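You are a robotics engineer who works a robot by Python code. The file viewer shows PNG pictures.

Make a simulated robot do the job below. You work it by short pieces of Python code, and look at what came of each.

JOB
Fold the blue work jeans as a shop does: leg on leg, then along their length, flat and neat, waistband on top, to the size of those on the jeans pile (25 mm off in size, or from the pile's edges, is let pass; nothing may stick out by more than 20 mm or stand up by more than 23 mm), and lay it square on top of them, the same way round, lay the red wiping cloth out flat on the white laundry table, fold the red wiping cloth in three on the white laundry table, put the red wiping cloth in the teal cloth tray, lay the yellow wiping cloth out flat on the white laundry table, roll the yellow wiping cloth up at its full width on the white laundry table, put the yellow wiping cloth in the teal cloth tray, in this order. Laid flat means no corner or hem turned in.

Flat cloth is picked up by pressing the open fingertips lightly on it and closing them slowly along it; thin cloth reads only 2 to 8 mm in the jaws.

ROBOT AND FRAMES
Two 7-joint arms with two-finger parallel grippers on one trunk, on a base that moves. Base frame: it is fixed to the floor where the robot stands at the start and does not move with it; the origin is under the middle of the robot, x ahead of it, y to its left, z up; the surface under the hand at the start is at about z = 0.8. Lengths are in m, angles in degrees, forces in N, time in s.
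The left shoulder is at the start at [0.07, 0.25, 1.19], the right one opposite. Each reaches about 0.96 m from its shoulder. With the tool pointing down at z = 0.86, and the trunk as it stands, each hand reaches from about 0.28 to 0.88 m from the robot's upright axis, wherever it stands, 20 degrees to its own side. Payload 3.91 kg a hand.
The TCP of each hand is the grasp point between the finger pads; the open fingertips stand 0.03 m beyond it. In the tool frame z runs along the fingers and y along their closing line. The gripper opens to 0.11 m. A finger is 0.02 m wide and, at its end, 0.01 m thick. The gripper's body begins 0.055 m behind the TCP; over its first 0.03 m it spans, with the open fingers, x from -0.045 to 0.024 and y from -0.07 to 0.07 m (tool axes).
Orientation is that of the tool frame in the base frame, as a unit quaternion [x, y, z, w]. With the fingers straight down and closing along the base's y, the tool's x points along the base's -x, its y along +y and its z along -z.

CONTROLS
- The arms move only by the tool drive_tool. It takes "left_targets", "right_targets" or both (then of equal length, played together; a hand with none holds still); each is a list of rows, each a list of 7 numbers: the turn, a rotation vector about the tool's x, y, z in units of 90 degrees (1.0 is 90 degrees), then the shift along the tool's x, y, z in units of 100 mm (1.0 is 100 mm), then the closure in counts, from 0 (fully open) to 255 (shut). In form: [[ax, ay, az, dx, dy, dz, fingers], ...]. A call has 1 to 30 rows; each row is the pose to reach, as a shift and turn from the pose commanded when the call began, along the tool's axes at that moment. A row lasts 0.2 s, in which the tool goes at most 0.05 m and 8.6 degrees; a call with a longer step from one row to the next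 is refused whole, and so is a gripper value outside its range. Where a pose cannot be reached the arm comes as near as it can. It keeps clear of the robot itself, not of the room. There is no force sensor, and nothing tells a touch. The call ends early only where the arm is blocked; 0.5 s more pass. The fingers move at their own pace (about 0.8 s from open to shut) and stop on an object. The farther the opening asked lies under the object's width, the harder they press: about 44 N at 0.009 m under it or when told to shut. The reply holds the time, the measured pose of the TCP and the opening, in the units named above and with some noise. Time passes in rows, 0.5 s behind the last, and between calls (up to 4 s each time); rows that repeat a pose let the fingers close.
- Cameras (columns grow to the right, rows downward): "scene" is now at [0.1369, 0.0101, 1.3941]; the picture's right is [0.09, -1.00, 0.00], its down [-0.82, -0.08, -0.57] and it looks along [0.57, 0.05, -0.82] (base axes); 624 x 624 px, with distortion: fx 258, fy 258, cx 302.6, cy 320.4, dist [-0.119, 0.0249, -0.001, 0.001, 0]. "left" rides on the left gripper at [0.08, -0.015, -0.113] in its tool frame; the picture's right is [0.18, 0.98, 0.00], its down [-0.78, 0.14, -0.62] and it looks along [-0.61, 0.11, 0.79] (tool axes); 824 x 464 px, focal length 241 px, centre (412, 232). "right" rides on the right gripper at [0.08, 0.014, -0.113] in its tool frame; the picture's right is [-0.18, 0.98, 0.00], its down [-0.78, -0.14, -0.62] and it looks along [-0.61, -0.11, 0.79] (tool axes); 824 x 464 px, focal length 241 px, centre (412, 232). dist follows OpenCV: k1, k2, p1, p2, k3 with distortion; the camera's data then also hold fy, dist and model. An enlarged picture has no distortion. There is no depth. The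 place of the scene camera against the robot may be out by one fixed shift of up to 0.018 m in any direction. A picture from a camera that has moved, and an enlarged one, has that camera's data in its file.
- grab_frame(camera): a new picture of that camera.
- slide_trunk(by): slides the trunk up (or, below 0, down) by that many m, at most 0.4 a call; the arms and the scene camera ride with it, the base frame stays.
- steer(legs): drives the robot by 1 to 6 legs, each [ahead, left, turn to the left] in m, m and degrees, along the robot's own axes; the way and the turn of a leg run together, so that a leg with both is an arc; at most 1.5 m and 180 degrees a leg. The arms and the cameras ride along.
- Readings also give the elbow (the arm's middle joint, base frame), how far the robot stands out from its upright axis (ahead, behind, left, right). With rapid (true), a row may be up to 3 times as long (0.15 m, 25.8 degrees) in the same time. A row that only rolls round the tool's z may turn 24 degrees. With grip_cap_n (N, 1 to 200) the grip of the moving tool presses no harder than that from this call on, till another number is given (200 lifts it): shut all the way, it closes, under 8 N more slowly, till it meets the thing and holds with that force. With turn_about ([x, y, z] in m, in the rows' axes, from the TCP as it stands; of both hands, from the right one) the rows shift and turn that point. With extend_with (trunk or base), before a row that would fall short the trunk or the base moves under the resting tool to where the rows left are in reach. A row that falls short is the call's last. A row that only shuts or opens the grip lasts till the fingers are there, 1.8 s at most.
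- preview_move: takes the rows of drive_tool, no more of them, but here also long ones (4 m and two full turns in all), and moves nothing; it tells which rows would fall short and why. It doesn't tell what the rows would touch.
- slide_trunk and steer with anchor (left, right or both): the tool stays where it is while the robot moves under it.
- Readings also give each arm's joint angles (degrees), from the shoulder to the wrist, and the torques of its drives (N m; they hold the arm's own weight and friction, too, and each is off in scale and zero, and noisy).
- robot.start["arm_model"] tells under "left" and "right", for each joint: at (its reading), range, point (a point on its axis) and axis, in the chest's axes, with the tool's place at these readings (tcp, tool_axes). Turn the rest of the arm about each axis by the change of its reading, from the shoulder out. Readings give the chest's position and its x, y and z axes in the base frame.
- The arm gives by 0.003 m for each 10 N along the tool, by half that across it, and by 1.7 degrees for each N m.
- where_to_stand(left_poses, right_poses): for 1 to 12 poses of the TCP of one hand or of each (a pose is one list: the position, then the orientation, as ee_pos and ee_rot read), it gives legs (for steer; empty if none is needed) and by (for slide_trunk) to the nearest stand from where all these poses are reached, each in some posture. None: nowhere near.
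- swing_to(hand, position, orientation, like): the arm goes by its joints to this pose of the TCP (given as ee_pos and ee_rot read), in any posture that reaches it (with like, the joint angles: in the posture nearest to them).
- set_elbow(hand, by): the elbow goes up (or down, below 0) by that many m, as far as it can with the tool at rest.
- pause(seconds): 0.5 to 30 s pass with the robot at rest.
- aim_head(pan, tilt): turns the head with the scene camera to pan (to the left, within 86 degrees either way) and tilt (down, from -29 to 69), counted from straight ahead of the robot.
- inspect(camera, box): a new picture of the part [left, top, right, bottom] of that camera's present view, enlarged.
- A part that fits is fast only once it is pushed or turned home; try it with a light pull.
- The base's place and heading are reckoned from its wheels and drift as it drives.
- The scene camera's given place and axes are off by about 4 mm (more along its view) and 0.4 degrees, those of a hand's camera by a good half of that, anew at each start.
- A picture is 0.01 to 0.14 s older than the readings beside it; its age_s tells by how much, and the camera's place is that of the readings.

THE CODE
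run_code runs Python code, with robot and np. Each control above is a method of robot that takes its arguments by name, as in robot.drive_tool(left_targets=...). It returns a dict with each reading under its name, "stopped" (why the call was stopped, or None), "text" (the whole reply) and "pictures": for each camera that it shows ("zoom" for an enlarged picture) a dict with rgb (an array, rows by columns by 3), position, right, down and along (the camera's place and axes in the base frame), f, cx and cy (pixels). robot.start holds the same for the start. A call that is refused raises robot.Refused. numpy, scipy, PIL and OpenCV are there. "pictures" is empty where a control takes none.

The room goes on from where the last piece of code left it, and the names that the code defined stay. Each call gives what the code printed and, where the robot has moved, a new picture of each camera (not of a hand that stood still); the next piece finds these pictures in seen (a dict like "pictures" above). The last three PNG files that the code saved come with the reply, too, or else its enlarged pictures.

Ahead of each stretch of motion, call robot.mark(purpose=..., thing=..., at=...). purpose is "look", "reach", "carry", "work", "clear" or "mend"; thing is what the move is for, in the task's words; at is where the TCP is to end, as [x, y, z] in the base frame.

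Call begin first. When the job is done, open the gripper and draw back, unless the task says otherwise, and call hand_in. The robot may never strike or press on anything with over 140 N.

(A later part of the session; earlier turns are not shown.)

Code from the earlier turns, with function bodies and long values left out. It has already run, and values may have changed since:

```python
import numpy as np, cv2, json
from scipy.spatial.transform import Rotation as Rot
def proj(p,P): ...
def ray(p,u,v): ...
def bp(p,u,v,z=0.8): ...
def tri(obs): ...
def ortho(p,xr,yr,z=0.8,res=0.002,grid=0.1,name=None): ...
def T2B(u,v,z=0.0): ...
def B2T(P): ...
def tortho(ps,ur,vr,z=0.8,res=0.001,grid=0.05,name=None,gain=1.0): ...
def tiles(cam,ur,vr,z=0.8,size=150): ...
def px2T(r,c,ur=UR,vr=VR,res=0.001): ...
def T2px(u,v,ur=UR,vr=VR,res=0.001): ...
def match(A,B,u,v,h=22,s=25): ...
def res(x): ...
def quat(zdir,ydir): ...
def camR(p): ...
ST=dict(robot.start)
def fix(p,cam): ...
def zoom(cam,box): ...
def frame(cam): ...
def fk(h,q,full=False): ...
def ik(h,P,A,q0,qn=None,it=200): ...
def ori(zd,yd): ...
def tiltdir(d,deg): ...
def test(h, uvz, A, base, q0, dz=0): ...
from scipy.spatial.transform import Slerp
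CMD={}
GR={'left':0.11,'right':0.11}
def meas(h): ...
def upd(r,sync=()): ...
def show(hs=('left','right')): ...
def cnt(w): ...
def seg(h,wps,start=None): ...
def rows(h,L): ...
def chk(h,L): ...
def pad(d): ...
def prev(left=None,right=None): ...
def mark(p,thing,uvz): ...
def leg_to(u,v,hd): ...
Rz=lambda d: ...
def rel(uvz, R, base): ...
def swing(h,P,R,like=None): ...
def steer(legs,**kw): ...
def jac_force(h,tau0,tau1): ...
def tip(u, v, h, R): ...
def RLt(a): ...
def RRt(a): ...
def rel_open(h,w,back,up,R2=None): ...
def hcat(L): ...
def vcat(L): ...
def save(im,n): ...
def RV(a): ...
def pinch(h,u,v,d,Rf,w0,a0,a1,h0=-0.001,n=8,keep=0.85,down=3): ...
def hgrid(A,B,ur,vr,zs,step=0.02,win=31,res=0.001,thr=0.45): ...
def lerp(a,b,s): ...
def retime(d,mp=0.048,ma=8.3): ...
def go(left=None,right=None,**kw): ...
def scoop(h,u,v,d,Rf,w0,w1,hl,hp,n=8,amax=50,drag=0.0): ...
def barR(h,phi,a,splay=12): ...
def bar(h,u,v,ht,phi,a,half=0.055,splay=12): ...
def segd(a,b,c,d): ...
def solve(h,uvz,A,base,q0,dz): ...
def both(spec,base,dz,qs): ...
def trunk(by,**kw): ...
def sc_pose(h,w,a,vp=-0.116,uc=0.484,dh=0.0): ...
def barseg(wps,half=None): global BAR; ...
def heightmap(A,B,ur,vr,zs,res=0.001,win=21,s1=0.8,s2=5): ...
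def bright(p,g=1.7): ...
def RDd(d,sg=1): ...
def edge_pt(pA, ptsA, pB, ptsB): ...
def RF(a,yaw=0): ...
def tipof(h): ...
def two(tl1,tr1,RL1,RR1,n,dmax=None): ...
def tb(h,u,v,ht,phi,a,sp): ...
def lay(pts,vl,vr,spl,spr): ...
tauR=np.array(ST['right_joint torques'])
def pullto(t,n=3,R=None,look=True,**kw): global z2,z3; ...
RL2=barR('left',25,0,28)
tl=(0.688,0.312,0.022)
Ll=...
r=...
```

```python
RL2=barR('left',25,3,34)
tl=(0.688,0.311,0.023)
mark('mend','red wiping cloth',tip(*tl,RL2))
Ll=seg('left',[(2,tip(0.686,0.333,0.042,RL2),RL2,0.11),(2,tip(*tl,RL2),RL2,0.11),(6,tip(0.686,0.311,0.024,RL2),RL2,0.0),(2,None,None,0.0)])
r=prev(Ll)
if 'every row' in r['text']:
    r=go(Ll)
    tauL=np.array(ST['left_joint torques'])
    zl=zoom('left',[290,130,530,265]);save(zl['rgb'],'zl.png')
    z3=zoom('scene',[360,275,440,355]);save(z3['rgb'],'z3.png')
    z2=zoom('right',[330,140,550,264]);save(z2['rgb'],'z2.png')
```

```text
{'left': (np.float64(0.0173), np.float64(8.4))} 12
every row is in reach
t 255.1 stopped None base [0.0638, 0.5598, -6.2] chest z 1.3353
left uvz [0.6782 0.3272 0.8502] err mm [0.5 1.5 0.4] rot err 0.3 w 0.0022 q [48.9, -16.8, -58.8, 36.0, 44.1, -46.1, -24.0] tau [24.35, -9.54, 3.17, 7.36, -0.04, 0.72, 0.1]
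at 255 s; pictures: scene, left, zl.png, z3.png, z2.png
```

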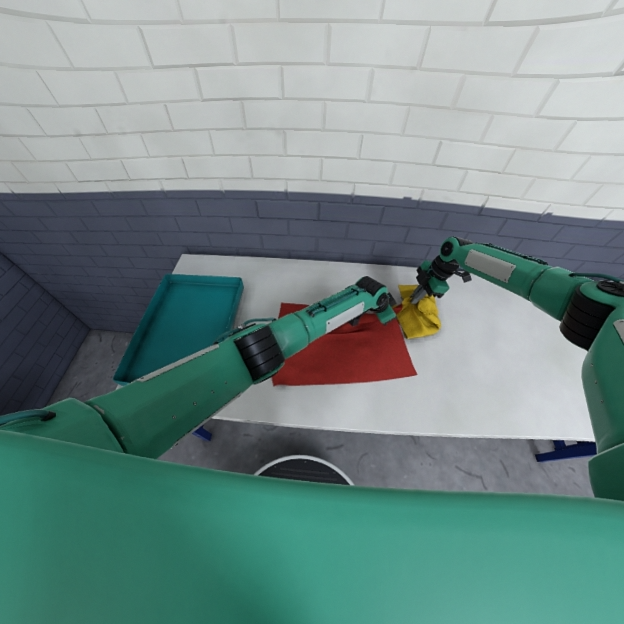

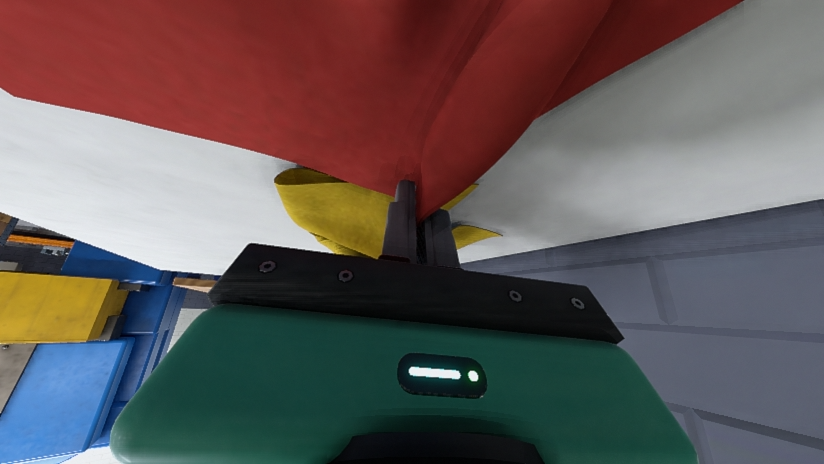

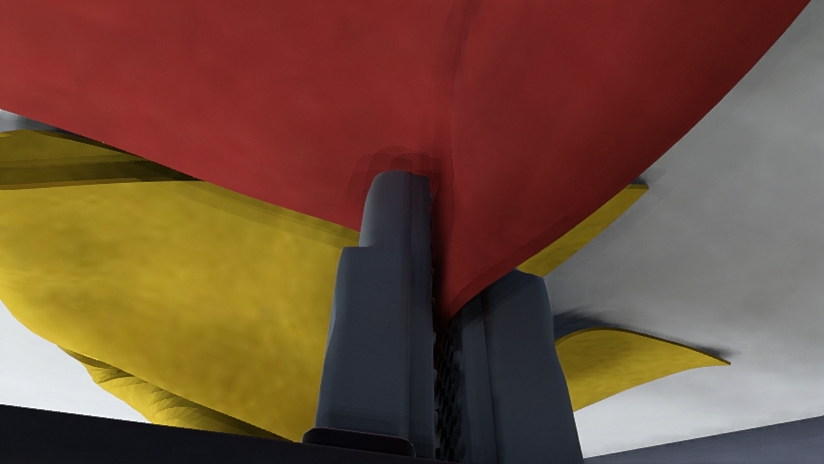

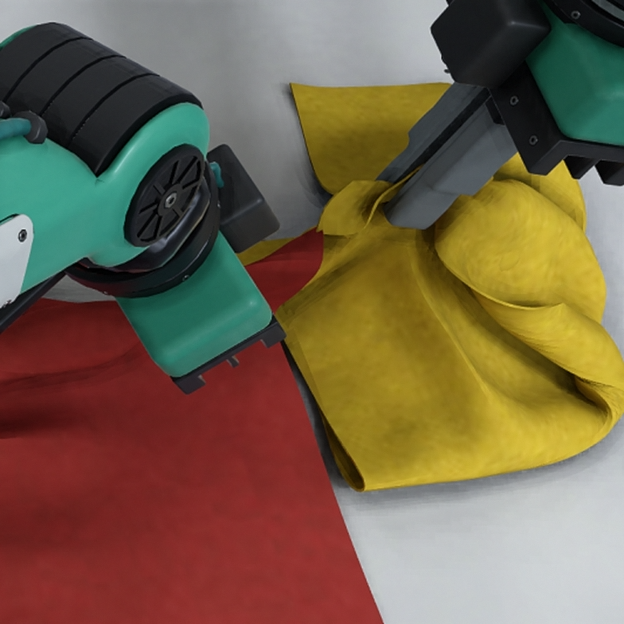

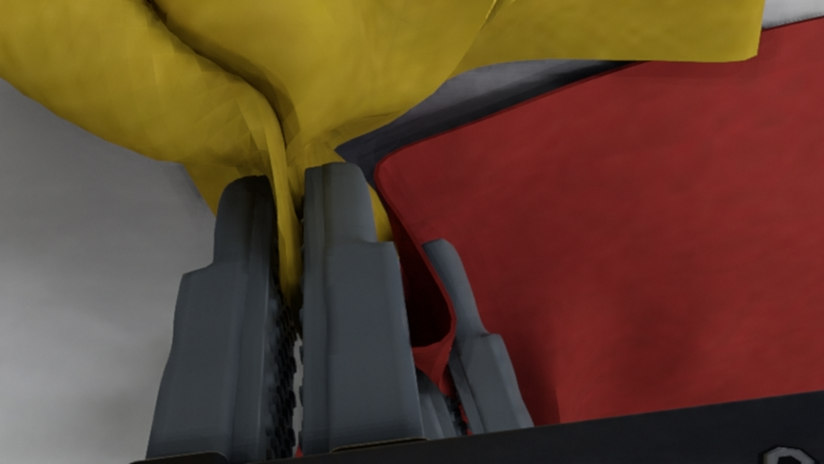

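```python
tauR=np.array(ST['right_joint torques']) if False else tauR
def apart(tl,tr,n=2,RL=None,RR=None,**kw):
    RL=CMD['left'][1] if RL is None else RL;RR=CMD['right'][1] if RR is None else RR
    mark('mend','yellow wiping cloth',tip(*tr,RR))
    Ll=seg('left',[(n,tip(*tl,RL),RL,None)]);Rr=seg('right',[(n,tip(*tr,RR),RR,None)])
    r=go(Ll,Rr,**kw)
    F=jac_force('right',tauR,ST['right_joint torques']);G=jac_force('left',tauL,ST['left_joint torques'])
    print('FR',F.round(1),np.linalg.norm(F).round(1),'FL',G.round(1),np.linalg.norm(G).round(1))
    global z2,z3,zl
    zl=zoom('left',[290,130,530,265]);save(zl['rgb'],'zl.png')
    z3=zoom('scene',[360,265,450,355]);save(z3['rgb'],'z3.png')
    z2=zoom('right',[330,140,550,264]);save(z2['rgb'],'z2.png')
apart((0.672,0.338,0.035),(0.722,0.225,0.075),3)
```

```text
t 256.1 stopped None base [0.0638, 0.5598, -6.2] chest z 1.335
left uvz [0.6657 0.3508 0.8643] err mm [ 2.  -1.9  3.5] rot err 0.5 w 0.0025 q [46.8, -10.3, -61.0, 49.0, 42.6, -50.3, -18.3] tau [18.42, 1.36, 3.17, 2.92, -0.64, -2.3, 0.04]
right uvz [0.7218 0.2257 0.9035] err mm [-1.6  8.9 -1.3] rot err 0.9 w 0.0038 q [74.5, 34.8, -102.1, 50.9, 111.4, -65.2, -91.6] tau [31.93, 14.27, 5.64, -10.81, -2.94, 0.83, -0.19]
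FR [-10.1  16.3  -3.9] 19.5 FL [ 11.3 -19.6  -0.1] 22.6
at 256 s; pictures: scene, right, left, zl.png, z3.png, z2.png
```

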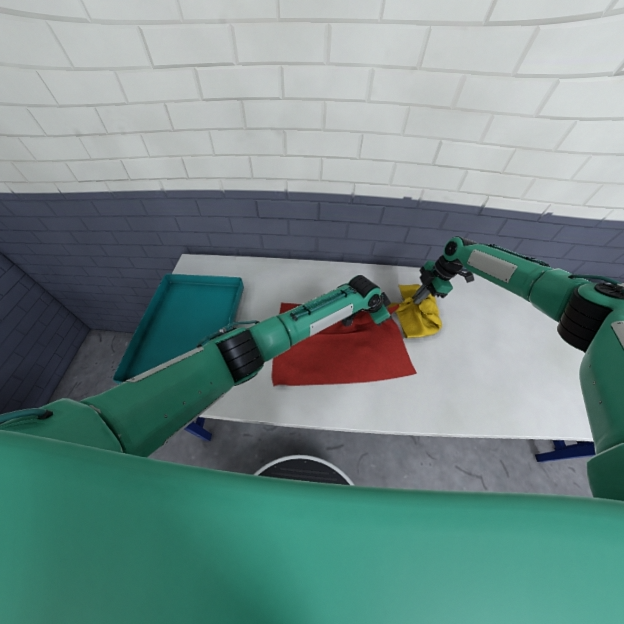

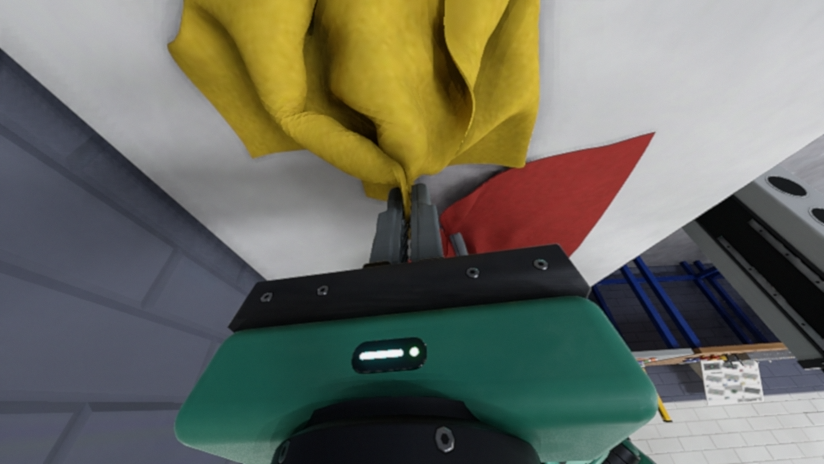

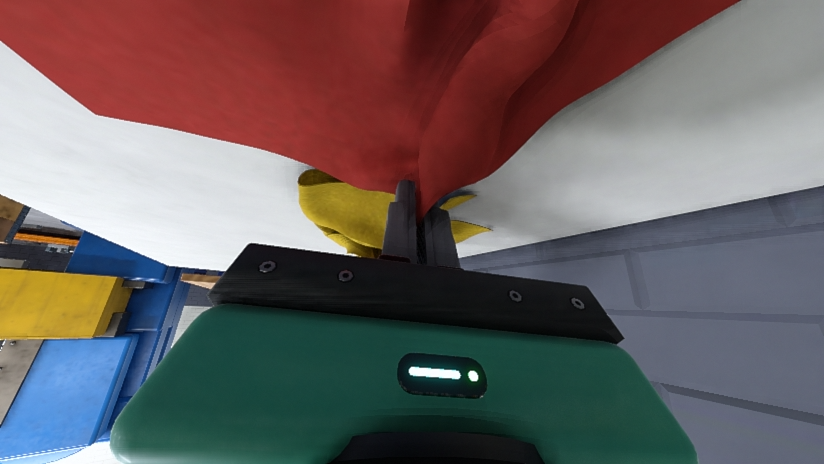

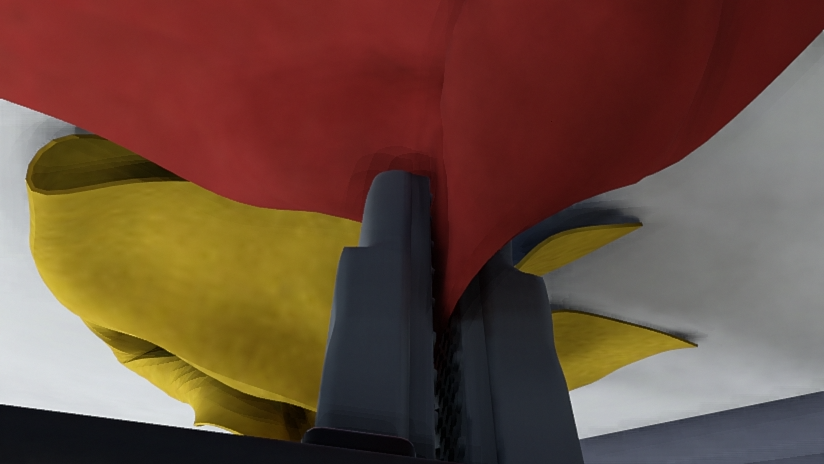

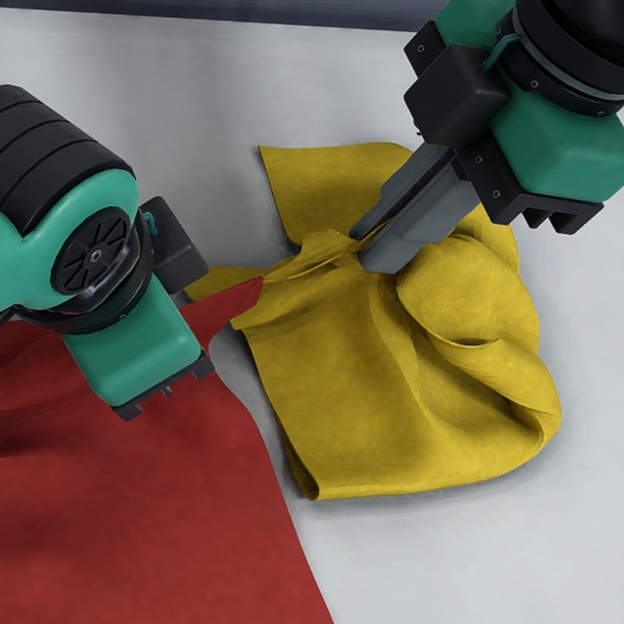

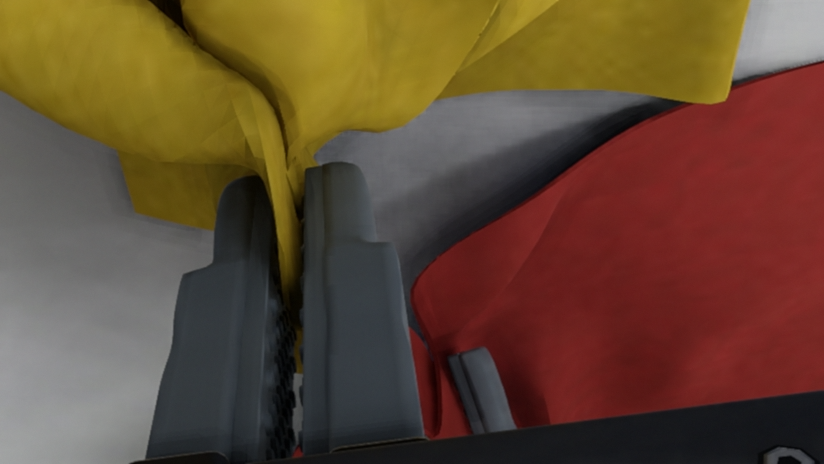

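```python
apart((0.665,0.351,0.033),(0.729,0.212,0.077),2)
```

```text
t 256.9 stopped None base [0.0638, 0.5598, -6.2] chest z 1.335
left uvz [0.6609 0.3572 0.8643] err mm [ 4.2 -8.4  5.5] rot err 1.0 w 0.0025 q [45.7, -8.5, -61.2, 52.4, 41.9, -50.8, -17.3] tau [13.66, 10.69, 2.24, 0.17, -1.07, -4.83, 0.08]
right uvz [0.7245 0.2207 0.9034] err mm [-5.9 16.8 -3.4] rot err 2.2 w 0.0038 q [73.9, 34.1, -100.9, 47.8, 112.6, -67.0, -94.5] tau [35.73, 23.9, 5.01, -17.16, -5.35, 2.14, -0.04]
FR [-16.9  29.7  -5.3] 34.6 FL [ 23.3 -37.9  -2.2] 44.6
at 257 s; pictures: scene, right, left, zl.png, z3.png, z2.png
```

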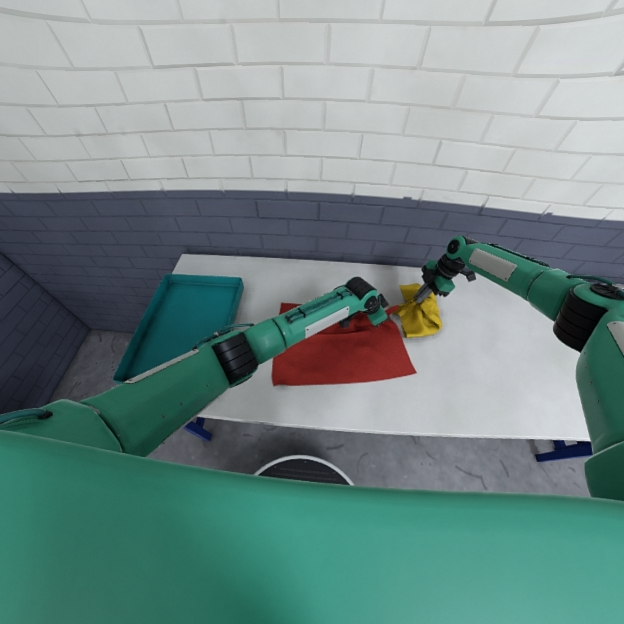

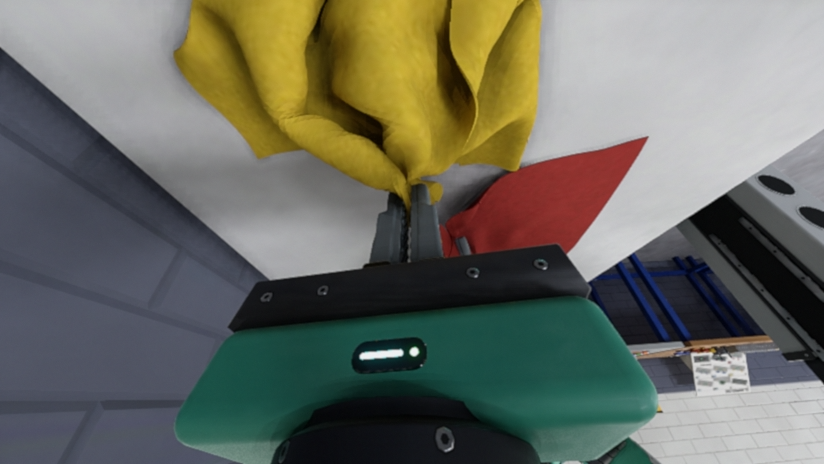

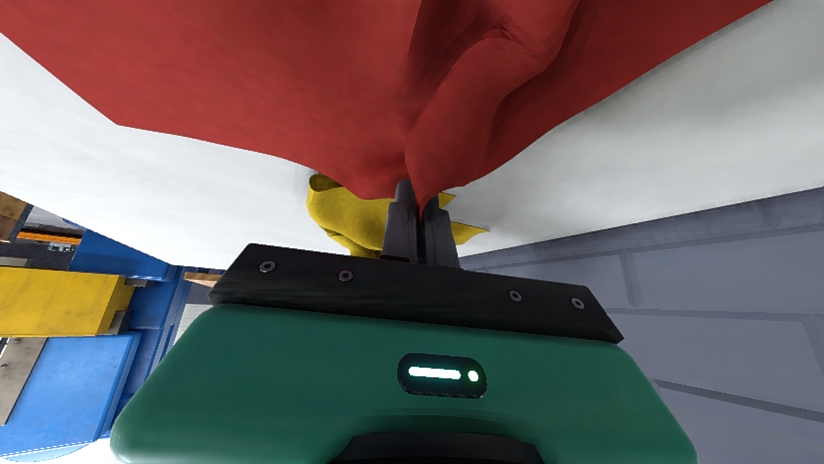

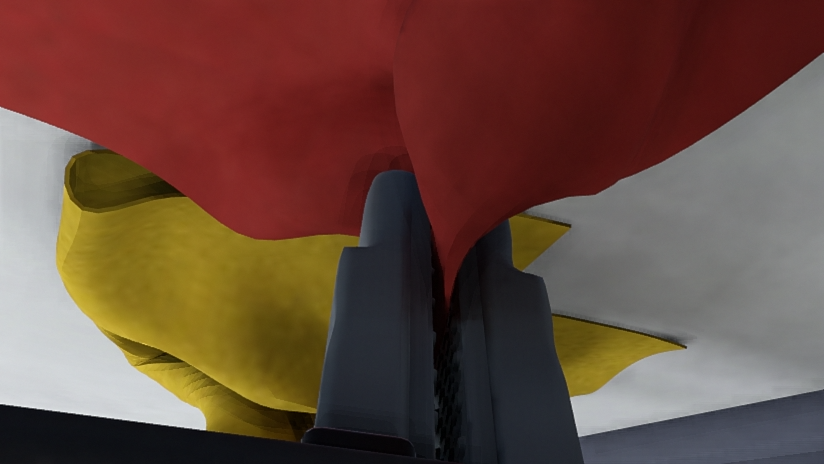

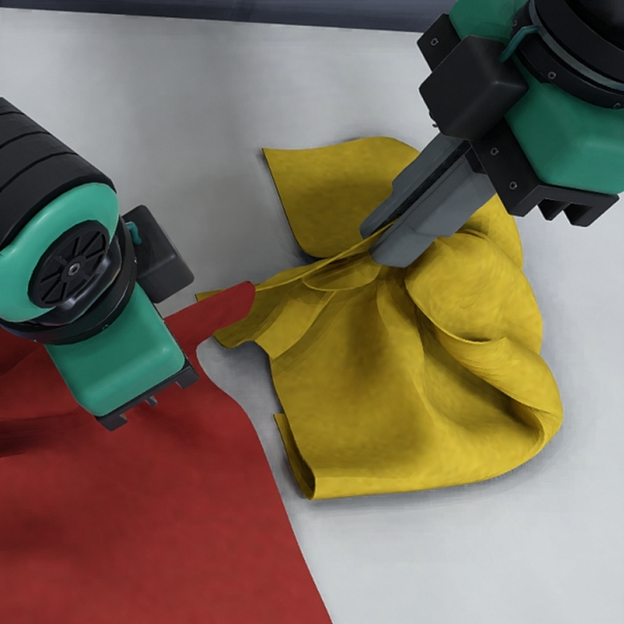

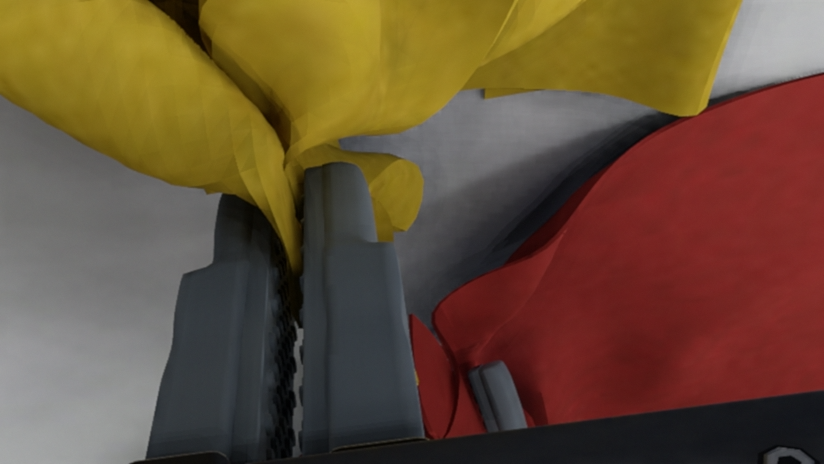

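```python
ax=np.array([0.50,-0.85,0.15]);ax/=np.linalg.norm(ax)
def twist(h,deg,n,extra=0.0):
    P,R=CMD[h];C=P+0.015*R[:,2];out=[]
    for s in np.linspace(0,1,n+1)[1:]:
        Q=Rot.from_rotvec(ax*np.radians(deg*s)).as_matrix()
        out.append((C+Q@(P-C)+ax*extra*s*(1 if h=='right' else -1),Q@R,GR[h]))
    return out
for d in (55,-55):
    L=twist('right',d,7);print(d,L[-1][1][:,2].round(2));prev(right=L)
    L=twist('left',d,7);print(d,L[-1][1][:,2].round(2));prev(left=L)
zz=zoom('scene',[378,288,418,328]);save(zz['rgb'],'z3.png')
```

```text
55 [ 0.54  0.69 -0.48]
{'right': (np.float64(0.0019), np.float64(7.9))} 7
every row is in reach
55 [ 0.86 -0.08 -0.5 ]
{'left': (np.float64(0.0019), np.float64(7.9))} 7
every row is in reach
-55 [-0.73 -0.09 -0.68]
{'right': (np.float64(0.0019), np.float64(7.9))} 7
right hand would fall short: row 4, 5, 6, 7 (row 4: the arm is stretched; short by 0.005 m and 10.0 degrees; no clear posture reaches the last pose from here; it does with the base 0.1 m ahead and 0.0 to the left and the trunk moved by -0.3; with extend_with the robot looks for a place from which the rows are in reach)
-55 [-0.42 -0.82 -0.39]
{'left': (np.float64(0.0019), np.float64(7.9))} 7
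left hand would fall short: row 5, 6, 7 (row 5: the arm is stretched; short by 0.001 m and 4.0 degrees; the last pose is in reach with the trunk moved by -0.1 m; with extend_with the robot looks for a place from which the rows are in reach)
at 257 s; pictures: scene, z3.png
```

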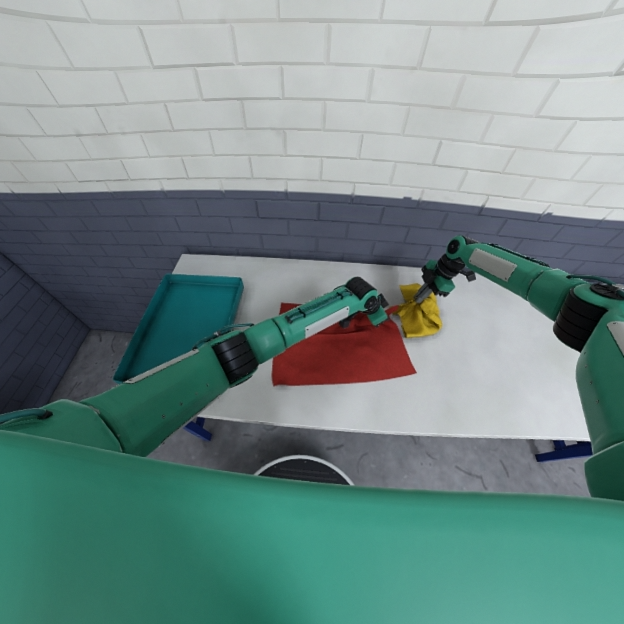

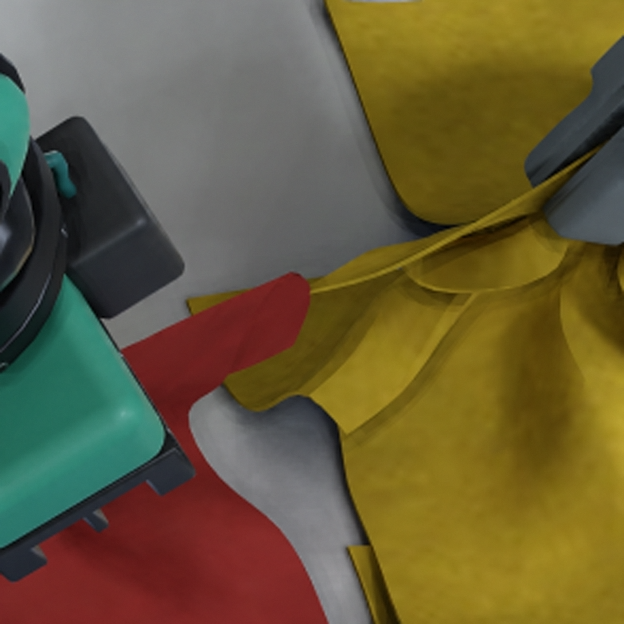

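```python
def rep():
    F=jac_force('right',tauR,ST['right_joint torques']);G=jac_force('left',tauL,ST['left_joint torques'])
    print('FR',F.round(1),np.linalg.norm(F).round(1),'FL',G.round(1),np.linalg.norm(G).round(1))
    global z2,z3,zl
    zl=zoom('left',[290,130,530,265]);save(zl['rgb'],'zl.png')
    z3=zoom('scene',[365,275,435,345]);save(z3['rgb'],'z3.png')
    z2=zoom('right',[330,140,550,264]);save(z2['rgb'],'z2.png')
L=twist('right',55,7,0.005)
mark('mend','yellow wiping cloth',B2T(L[-1][0]))
r=go(right=L);rep()
```

```text
t 259.3 stopped None base [0.0638, 0.5598, -6.2] chest z 1.3336
right uvz [0.721  0.2089 0.8963] err mm [-4.6 16.1 -4. ] rot err 2.3 w 0.0036 q [46.8, 44.6, -64.1, 54.7, 139.8, -48.3, -153.3] tau [30.65, 29.58, 16.01, -11.05, 0.57, 5.24, -0.12]
FR [  4.3  31.4 -15.1] 35.1 FL [ 22.  -33.5   0.5] 40.1
at 259 s; pictures: scene, right, zl.png, z3.png, z2.png
```

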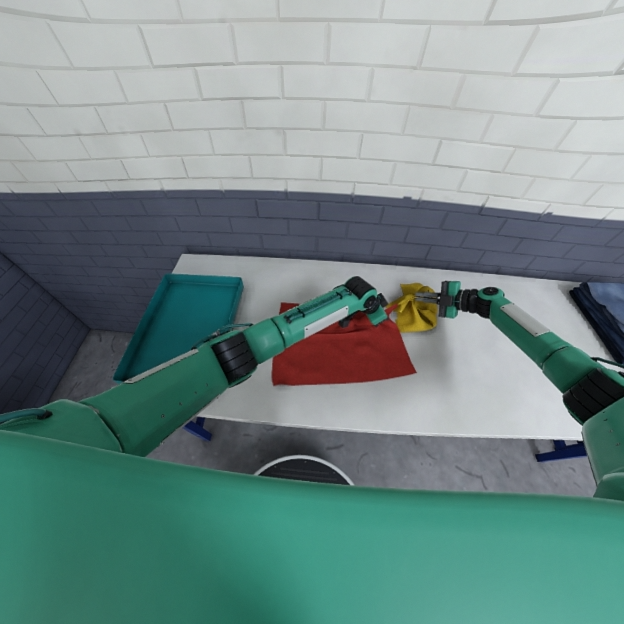

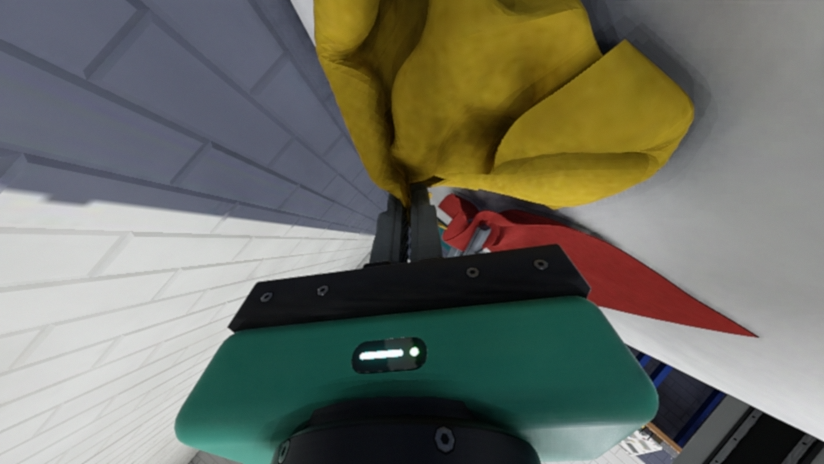

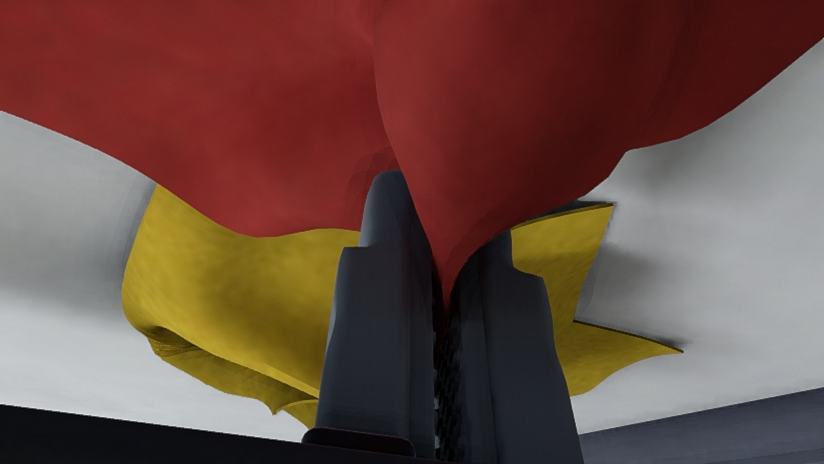

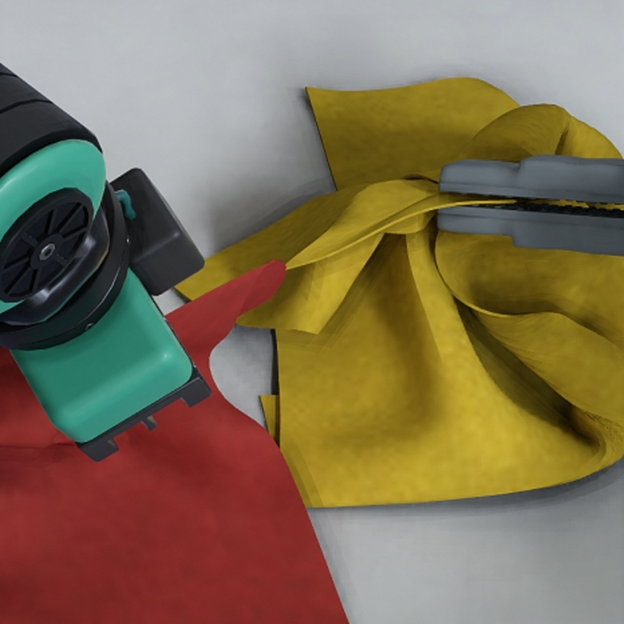

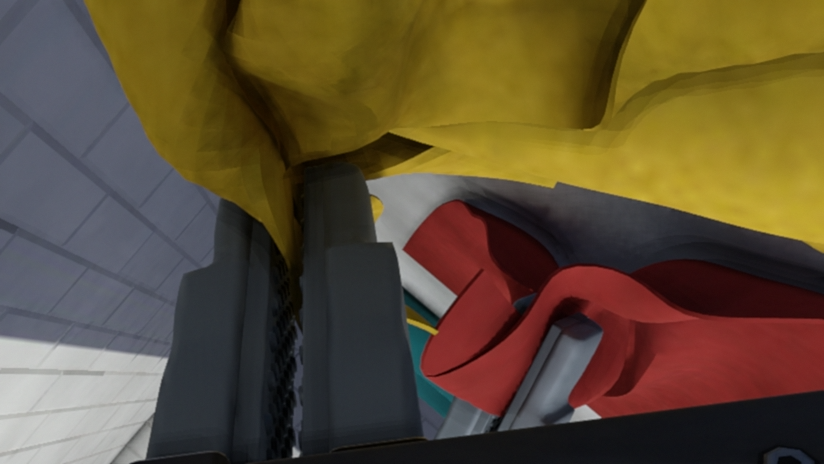

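```python
import os,glob,time
fs=sorted(glob.glob('*.png'),key=os.path.getmtime)
print([(f,int(time.time()-os.path.getmtime(f))) for f in fs])
P0=robot.start['pictures'];print(P0.keys())
save(cv2.resize(P0['scene']['rgb'],None,fx=2,fy=2,interpolation=cv2.INTER_CUBIC),'st.png')
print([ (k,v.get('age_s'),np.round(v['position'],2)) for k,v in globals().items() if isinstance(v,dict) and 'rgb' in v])
```

```text
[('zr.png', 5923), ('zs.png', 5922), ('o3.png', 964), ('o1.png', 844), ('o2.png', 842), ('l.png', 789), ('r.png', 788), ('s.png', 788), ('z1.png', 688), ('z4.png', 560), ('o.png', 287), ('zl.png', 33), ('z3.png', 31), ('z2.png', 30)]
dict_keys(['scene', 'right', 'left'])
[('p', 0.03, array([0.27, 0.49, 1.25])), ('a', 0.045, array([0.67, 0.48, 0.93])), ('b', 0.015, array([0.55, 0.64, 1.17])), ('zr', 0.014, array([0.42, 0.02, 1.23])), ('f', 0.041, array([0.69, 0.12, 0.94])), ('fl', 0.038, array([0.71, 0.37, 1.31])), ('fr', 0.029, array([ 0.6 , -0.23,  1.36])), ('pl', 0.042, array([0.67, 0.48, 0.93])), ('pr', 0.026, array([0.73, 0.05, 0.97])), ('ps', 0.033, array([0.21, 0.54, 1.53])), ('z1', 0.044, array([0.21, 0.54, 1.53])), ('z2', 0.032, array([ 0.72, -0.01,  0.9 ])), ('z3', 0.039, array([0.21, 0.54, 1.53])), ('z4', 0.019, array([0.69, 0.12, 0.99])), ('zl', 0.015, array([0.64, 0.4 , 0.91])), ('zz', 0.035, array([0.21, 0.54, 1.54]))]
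at 259 s; pictures: st.png
```

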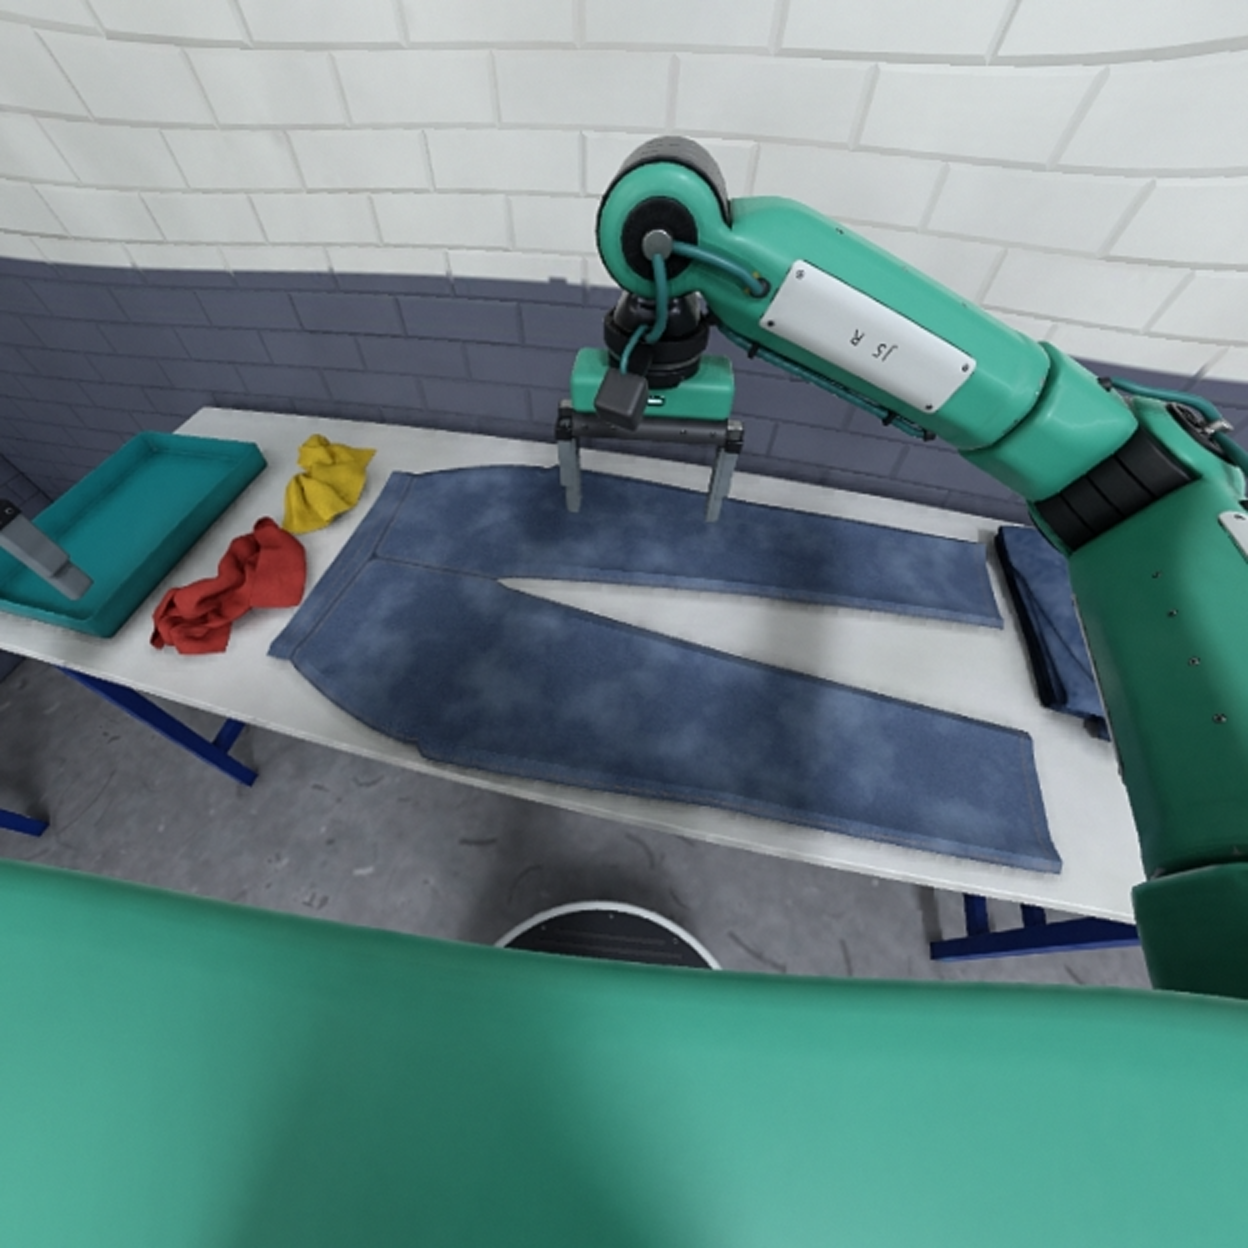

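```python
Ll=twist('left',0,1,0.018);Rr=twist('right',0,1,0.018)
mark('mend','yellow wiping cloth',B2T(Rr[-1][0]))
r=go(Ll,Rr);rep()
```

```text
t 260.1 stopped None base [0.0638, 0.5598, -6.2] chest z 1.3334
left uvz [0.6512 0.37   0.8655] err mm [  5.  -10.    9.4] rot err 2.2 w 0.0026 q [43.9, -5.7, -61.2, 57.6, 40.8, -51.1, -15.6] tau [7.73, 14.29, -0.79, -2.27, -0.68, -7.47, -0.12]
right uvz [0.7278 0.2015 0.8969] err mm [-8.4 23.1 -6.1] rot err 3.5 w 0.0038 q [46.8, 42.5, -61.0, 50.0, 137.4, -52.9, -153.9] tau [37.14, 38.75, 19.91, -13.82, 0.78, 7.69, 0.05]
FR [ -1.1  42.4 -21. ] 47.3 FL [ 31.3 -44.5   2.4] 54.5
at 261 s; pictures: scene, right, left, zl.png, z3.png, z2.png
```

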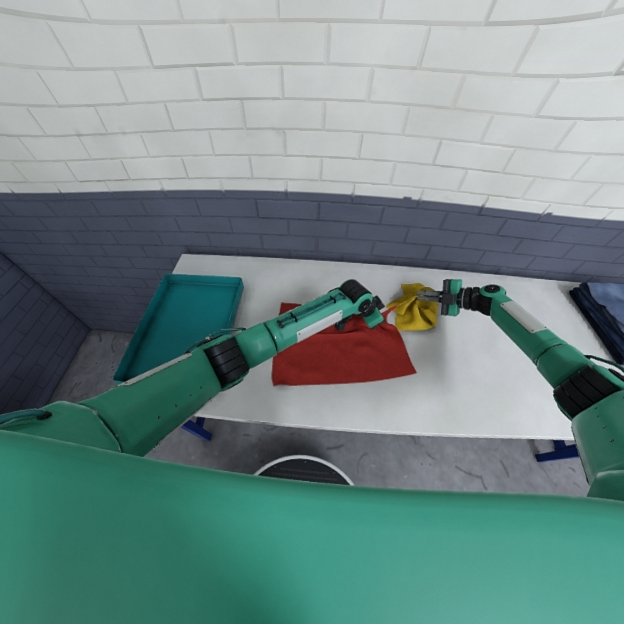

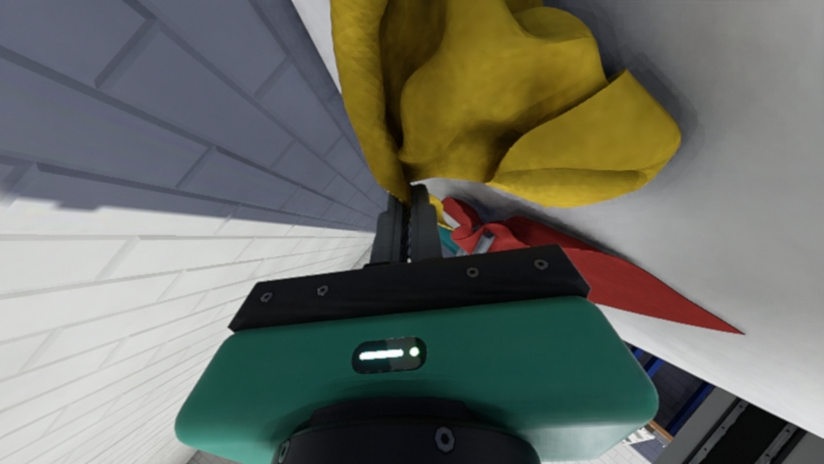

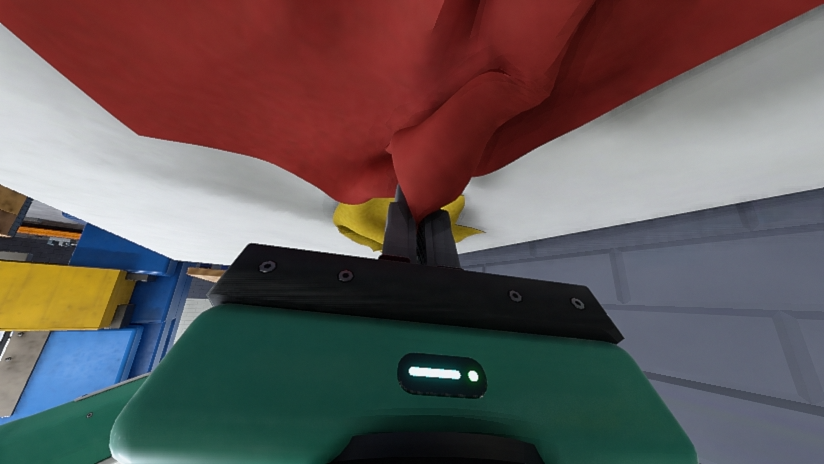

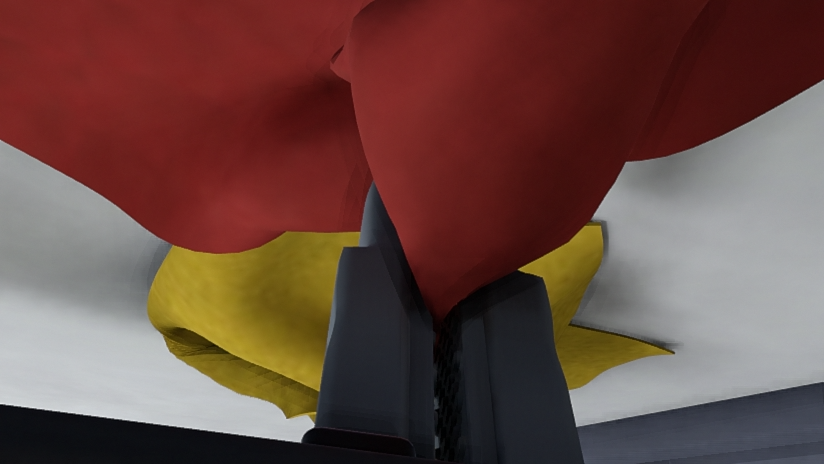

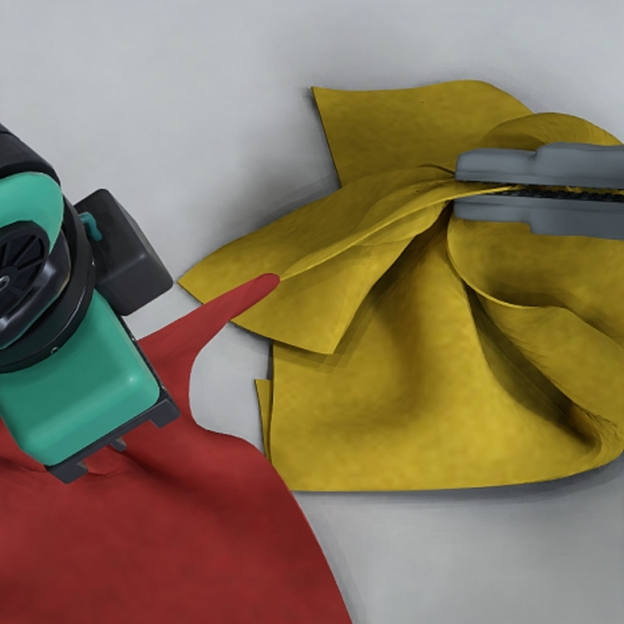

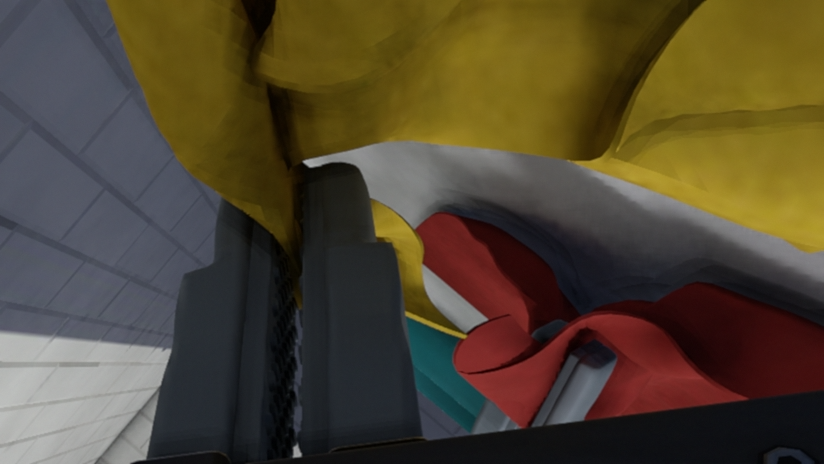

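```python
z2=zoom('right',[425,212,495,252]);save(z2['rgb'],'z2.png')
z3=zoom('scene',[384,292,410,318]);save(z3['rgb'],'z3.png')
```

```text
at 261 s; pictures: z2.png, z3.png
```

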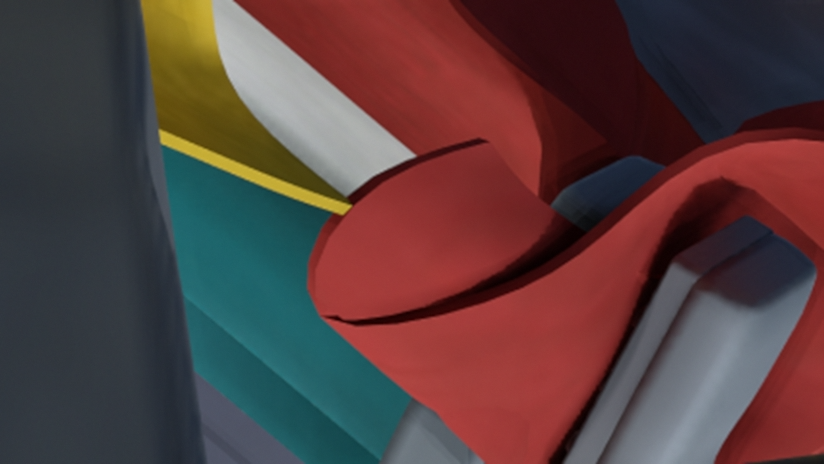

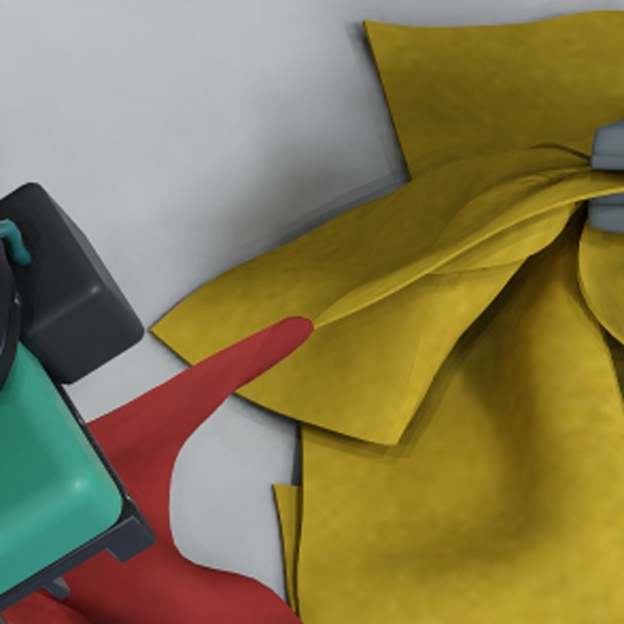

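```python
print(tipof('left'),tipof('right'))
RR2=barR('right',10,0,20)
tl=(0.675,0.335,0.045);tr=(0.722,0.228,0.085)
mark('mend','yellow wiping cloth',tip(*tr,RR2))
Ll=seg('left',[(4,tip(*tl,RL2),RL2,None),(4,None,None,None)])
Rm=Slerp([0,1],Rot.from_matrix([CMD['right'][1],RR2]))(0.5).as_matrix()
Rr=seg('right',[(4,tip(0.725,0.222,0.085,Rm),Rm,None),(4,tip(*tr,RR2),RR2,None)])
r=prev(Ll,Rr)
if 'every row' in r['text']:
    r=go(Ll,Rr);rep()
```

```text
[0.65443604 0.36532048 0.83129322] [0.75024105 0.20078631 0.88872304]
{'left': (np.float64(0.0145), 0), 'right': (np.float64(0.0111), np.float64(6.7))} 8
every row is in reach
t 263.3 stopped None base [0.0638, 0.5598, -6.2] chest z 1.3353
left uvz [0.6687 0.3513 0.8703] err mm [ 2.   1.7 -0.5] rot err 0.2 w 0.0026 q [47.1, -10.1, -60.6, 49.7, 42.4, -51.5, -18.0] tau [23.83, -8.7, 4.15, 7.86, -0.21, 0.59, 0.07]
right uvz [0.7242 0.221  0.9146] err mm [0.4 3.1 0.4] rot err 0.2 w 0.0032 q [70.5, 35.9, -90.6, 49.7, 106.6, -70.1, -92.7] tau [27.06, 4.89, 6.49, -0.56, -0.03, -0.35, -0.09]
FR [ 4.9  0.7 -6.4] 8.1 FL [ 3.  -3.3 -2.3] 5.0
at 263 s; pictures: scene, right, left, zl.png, z3.png, z2.png
```

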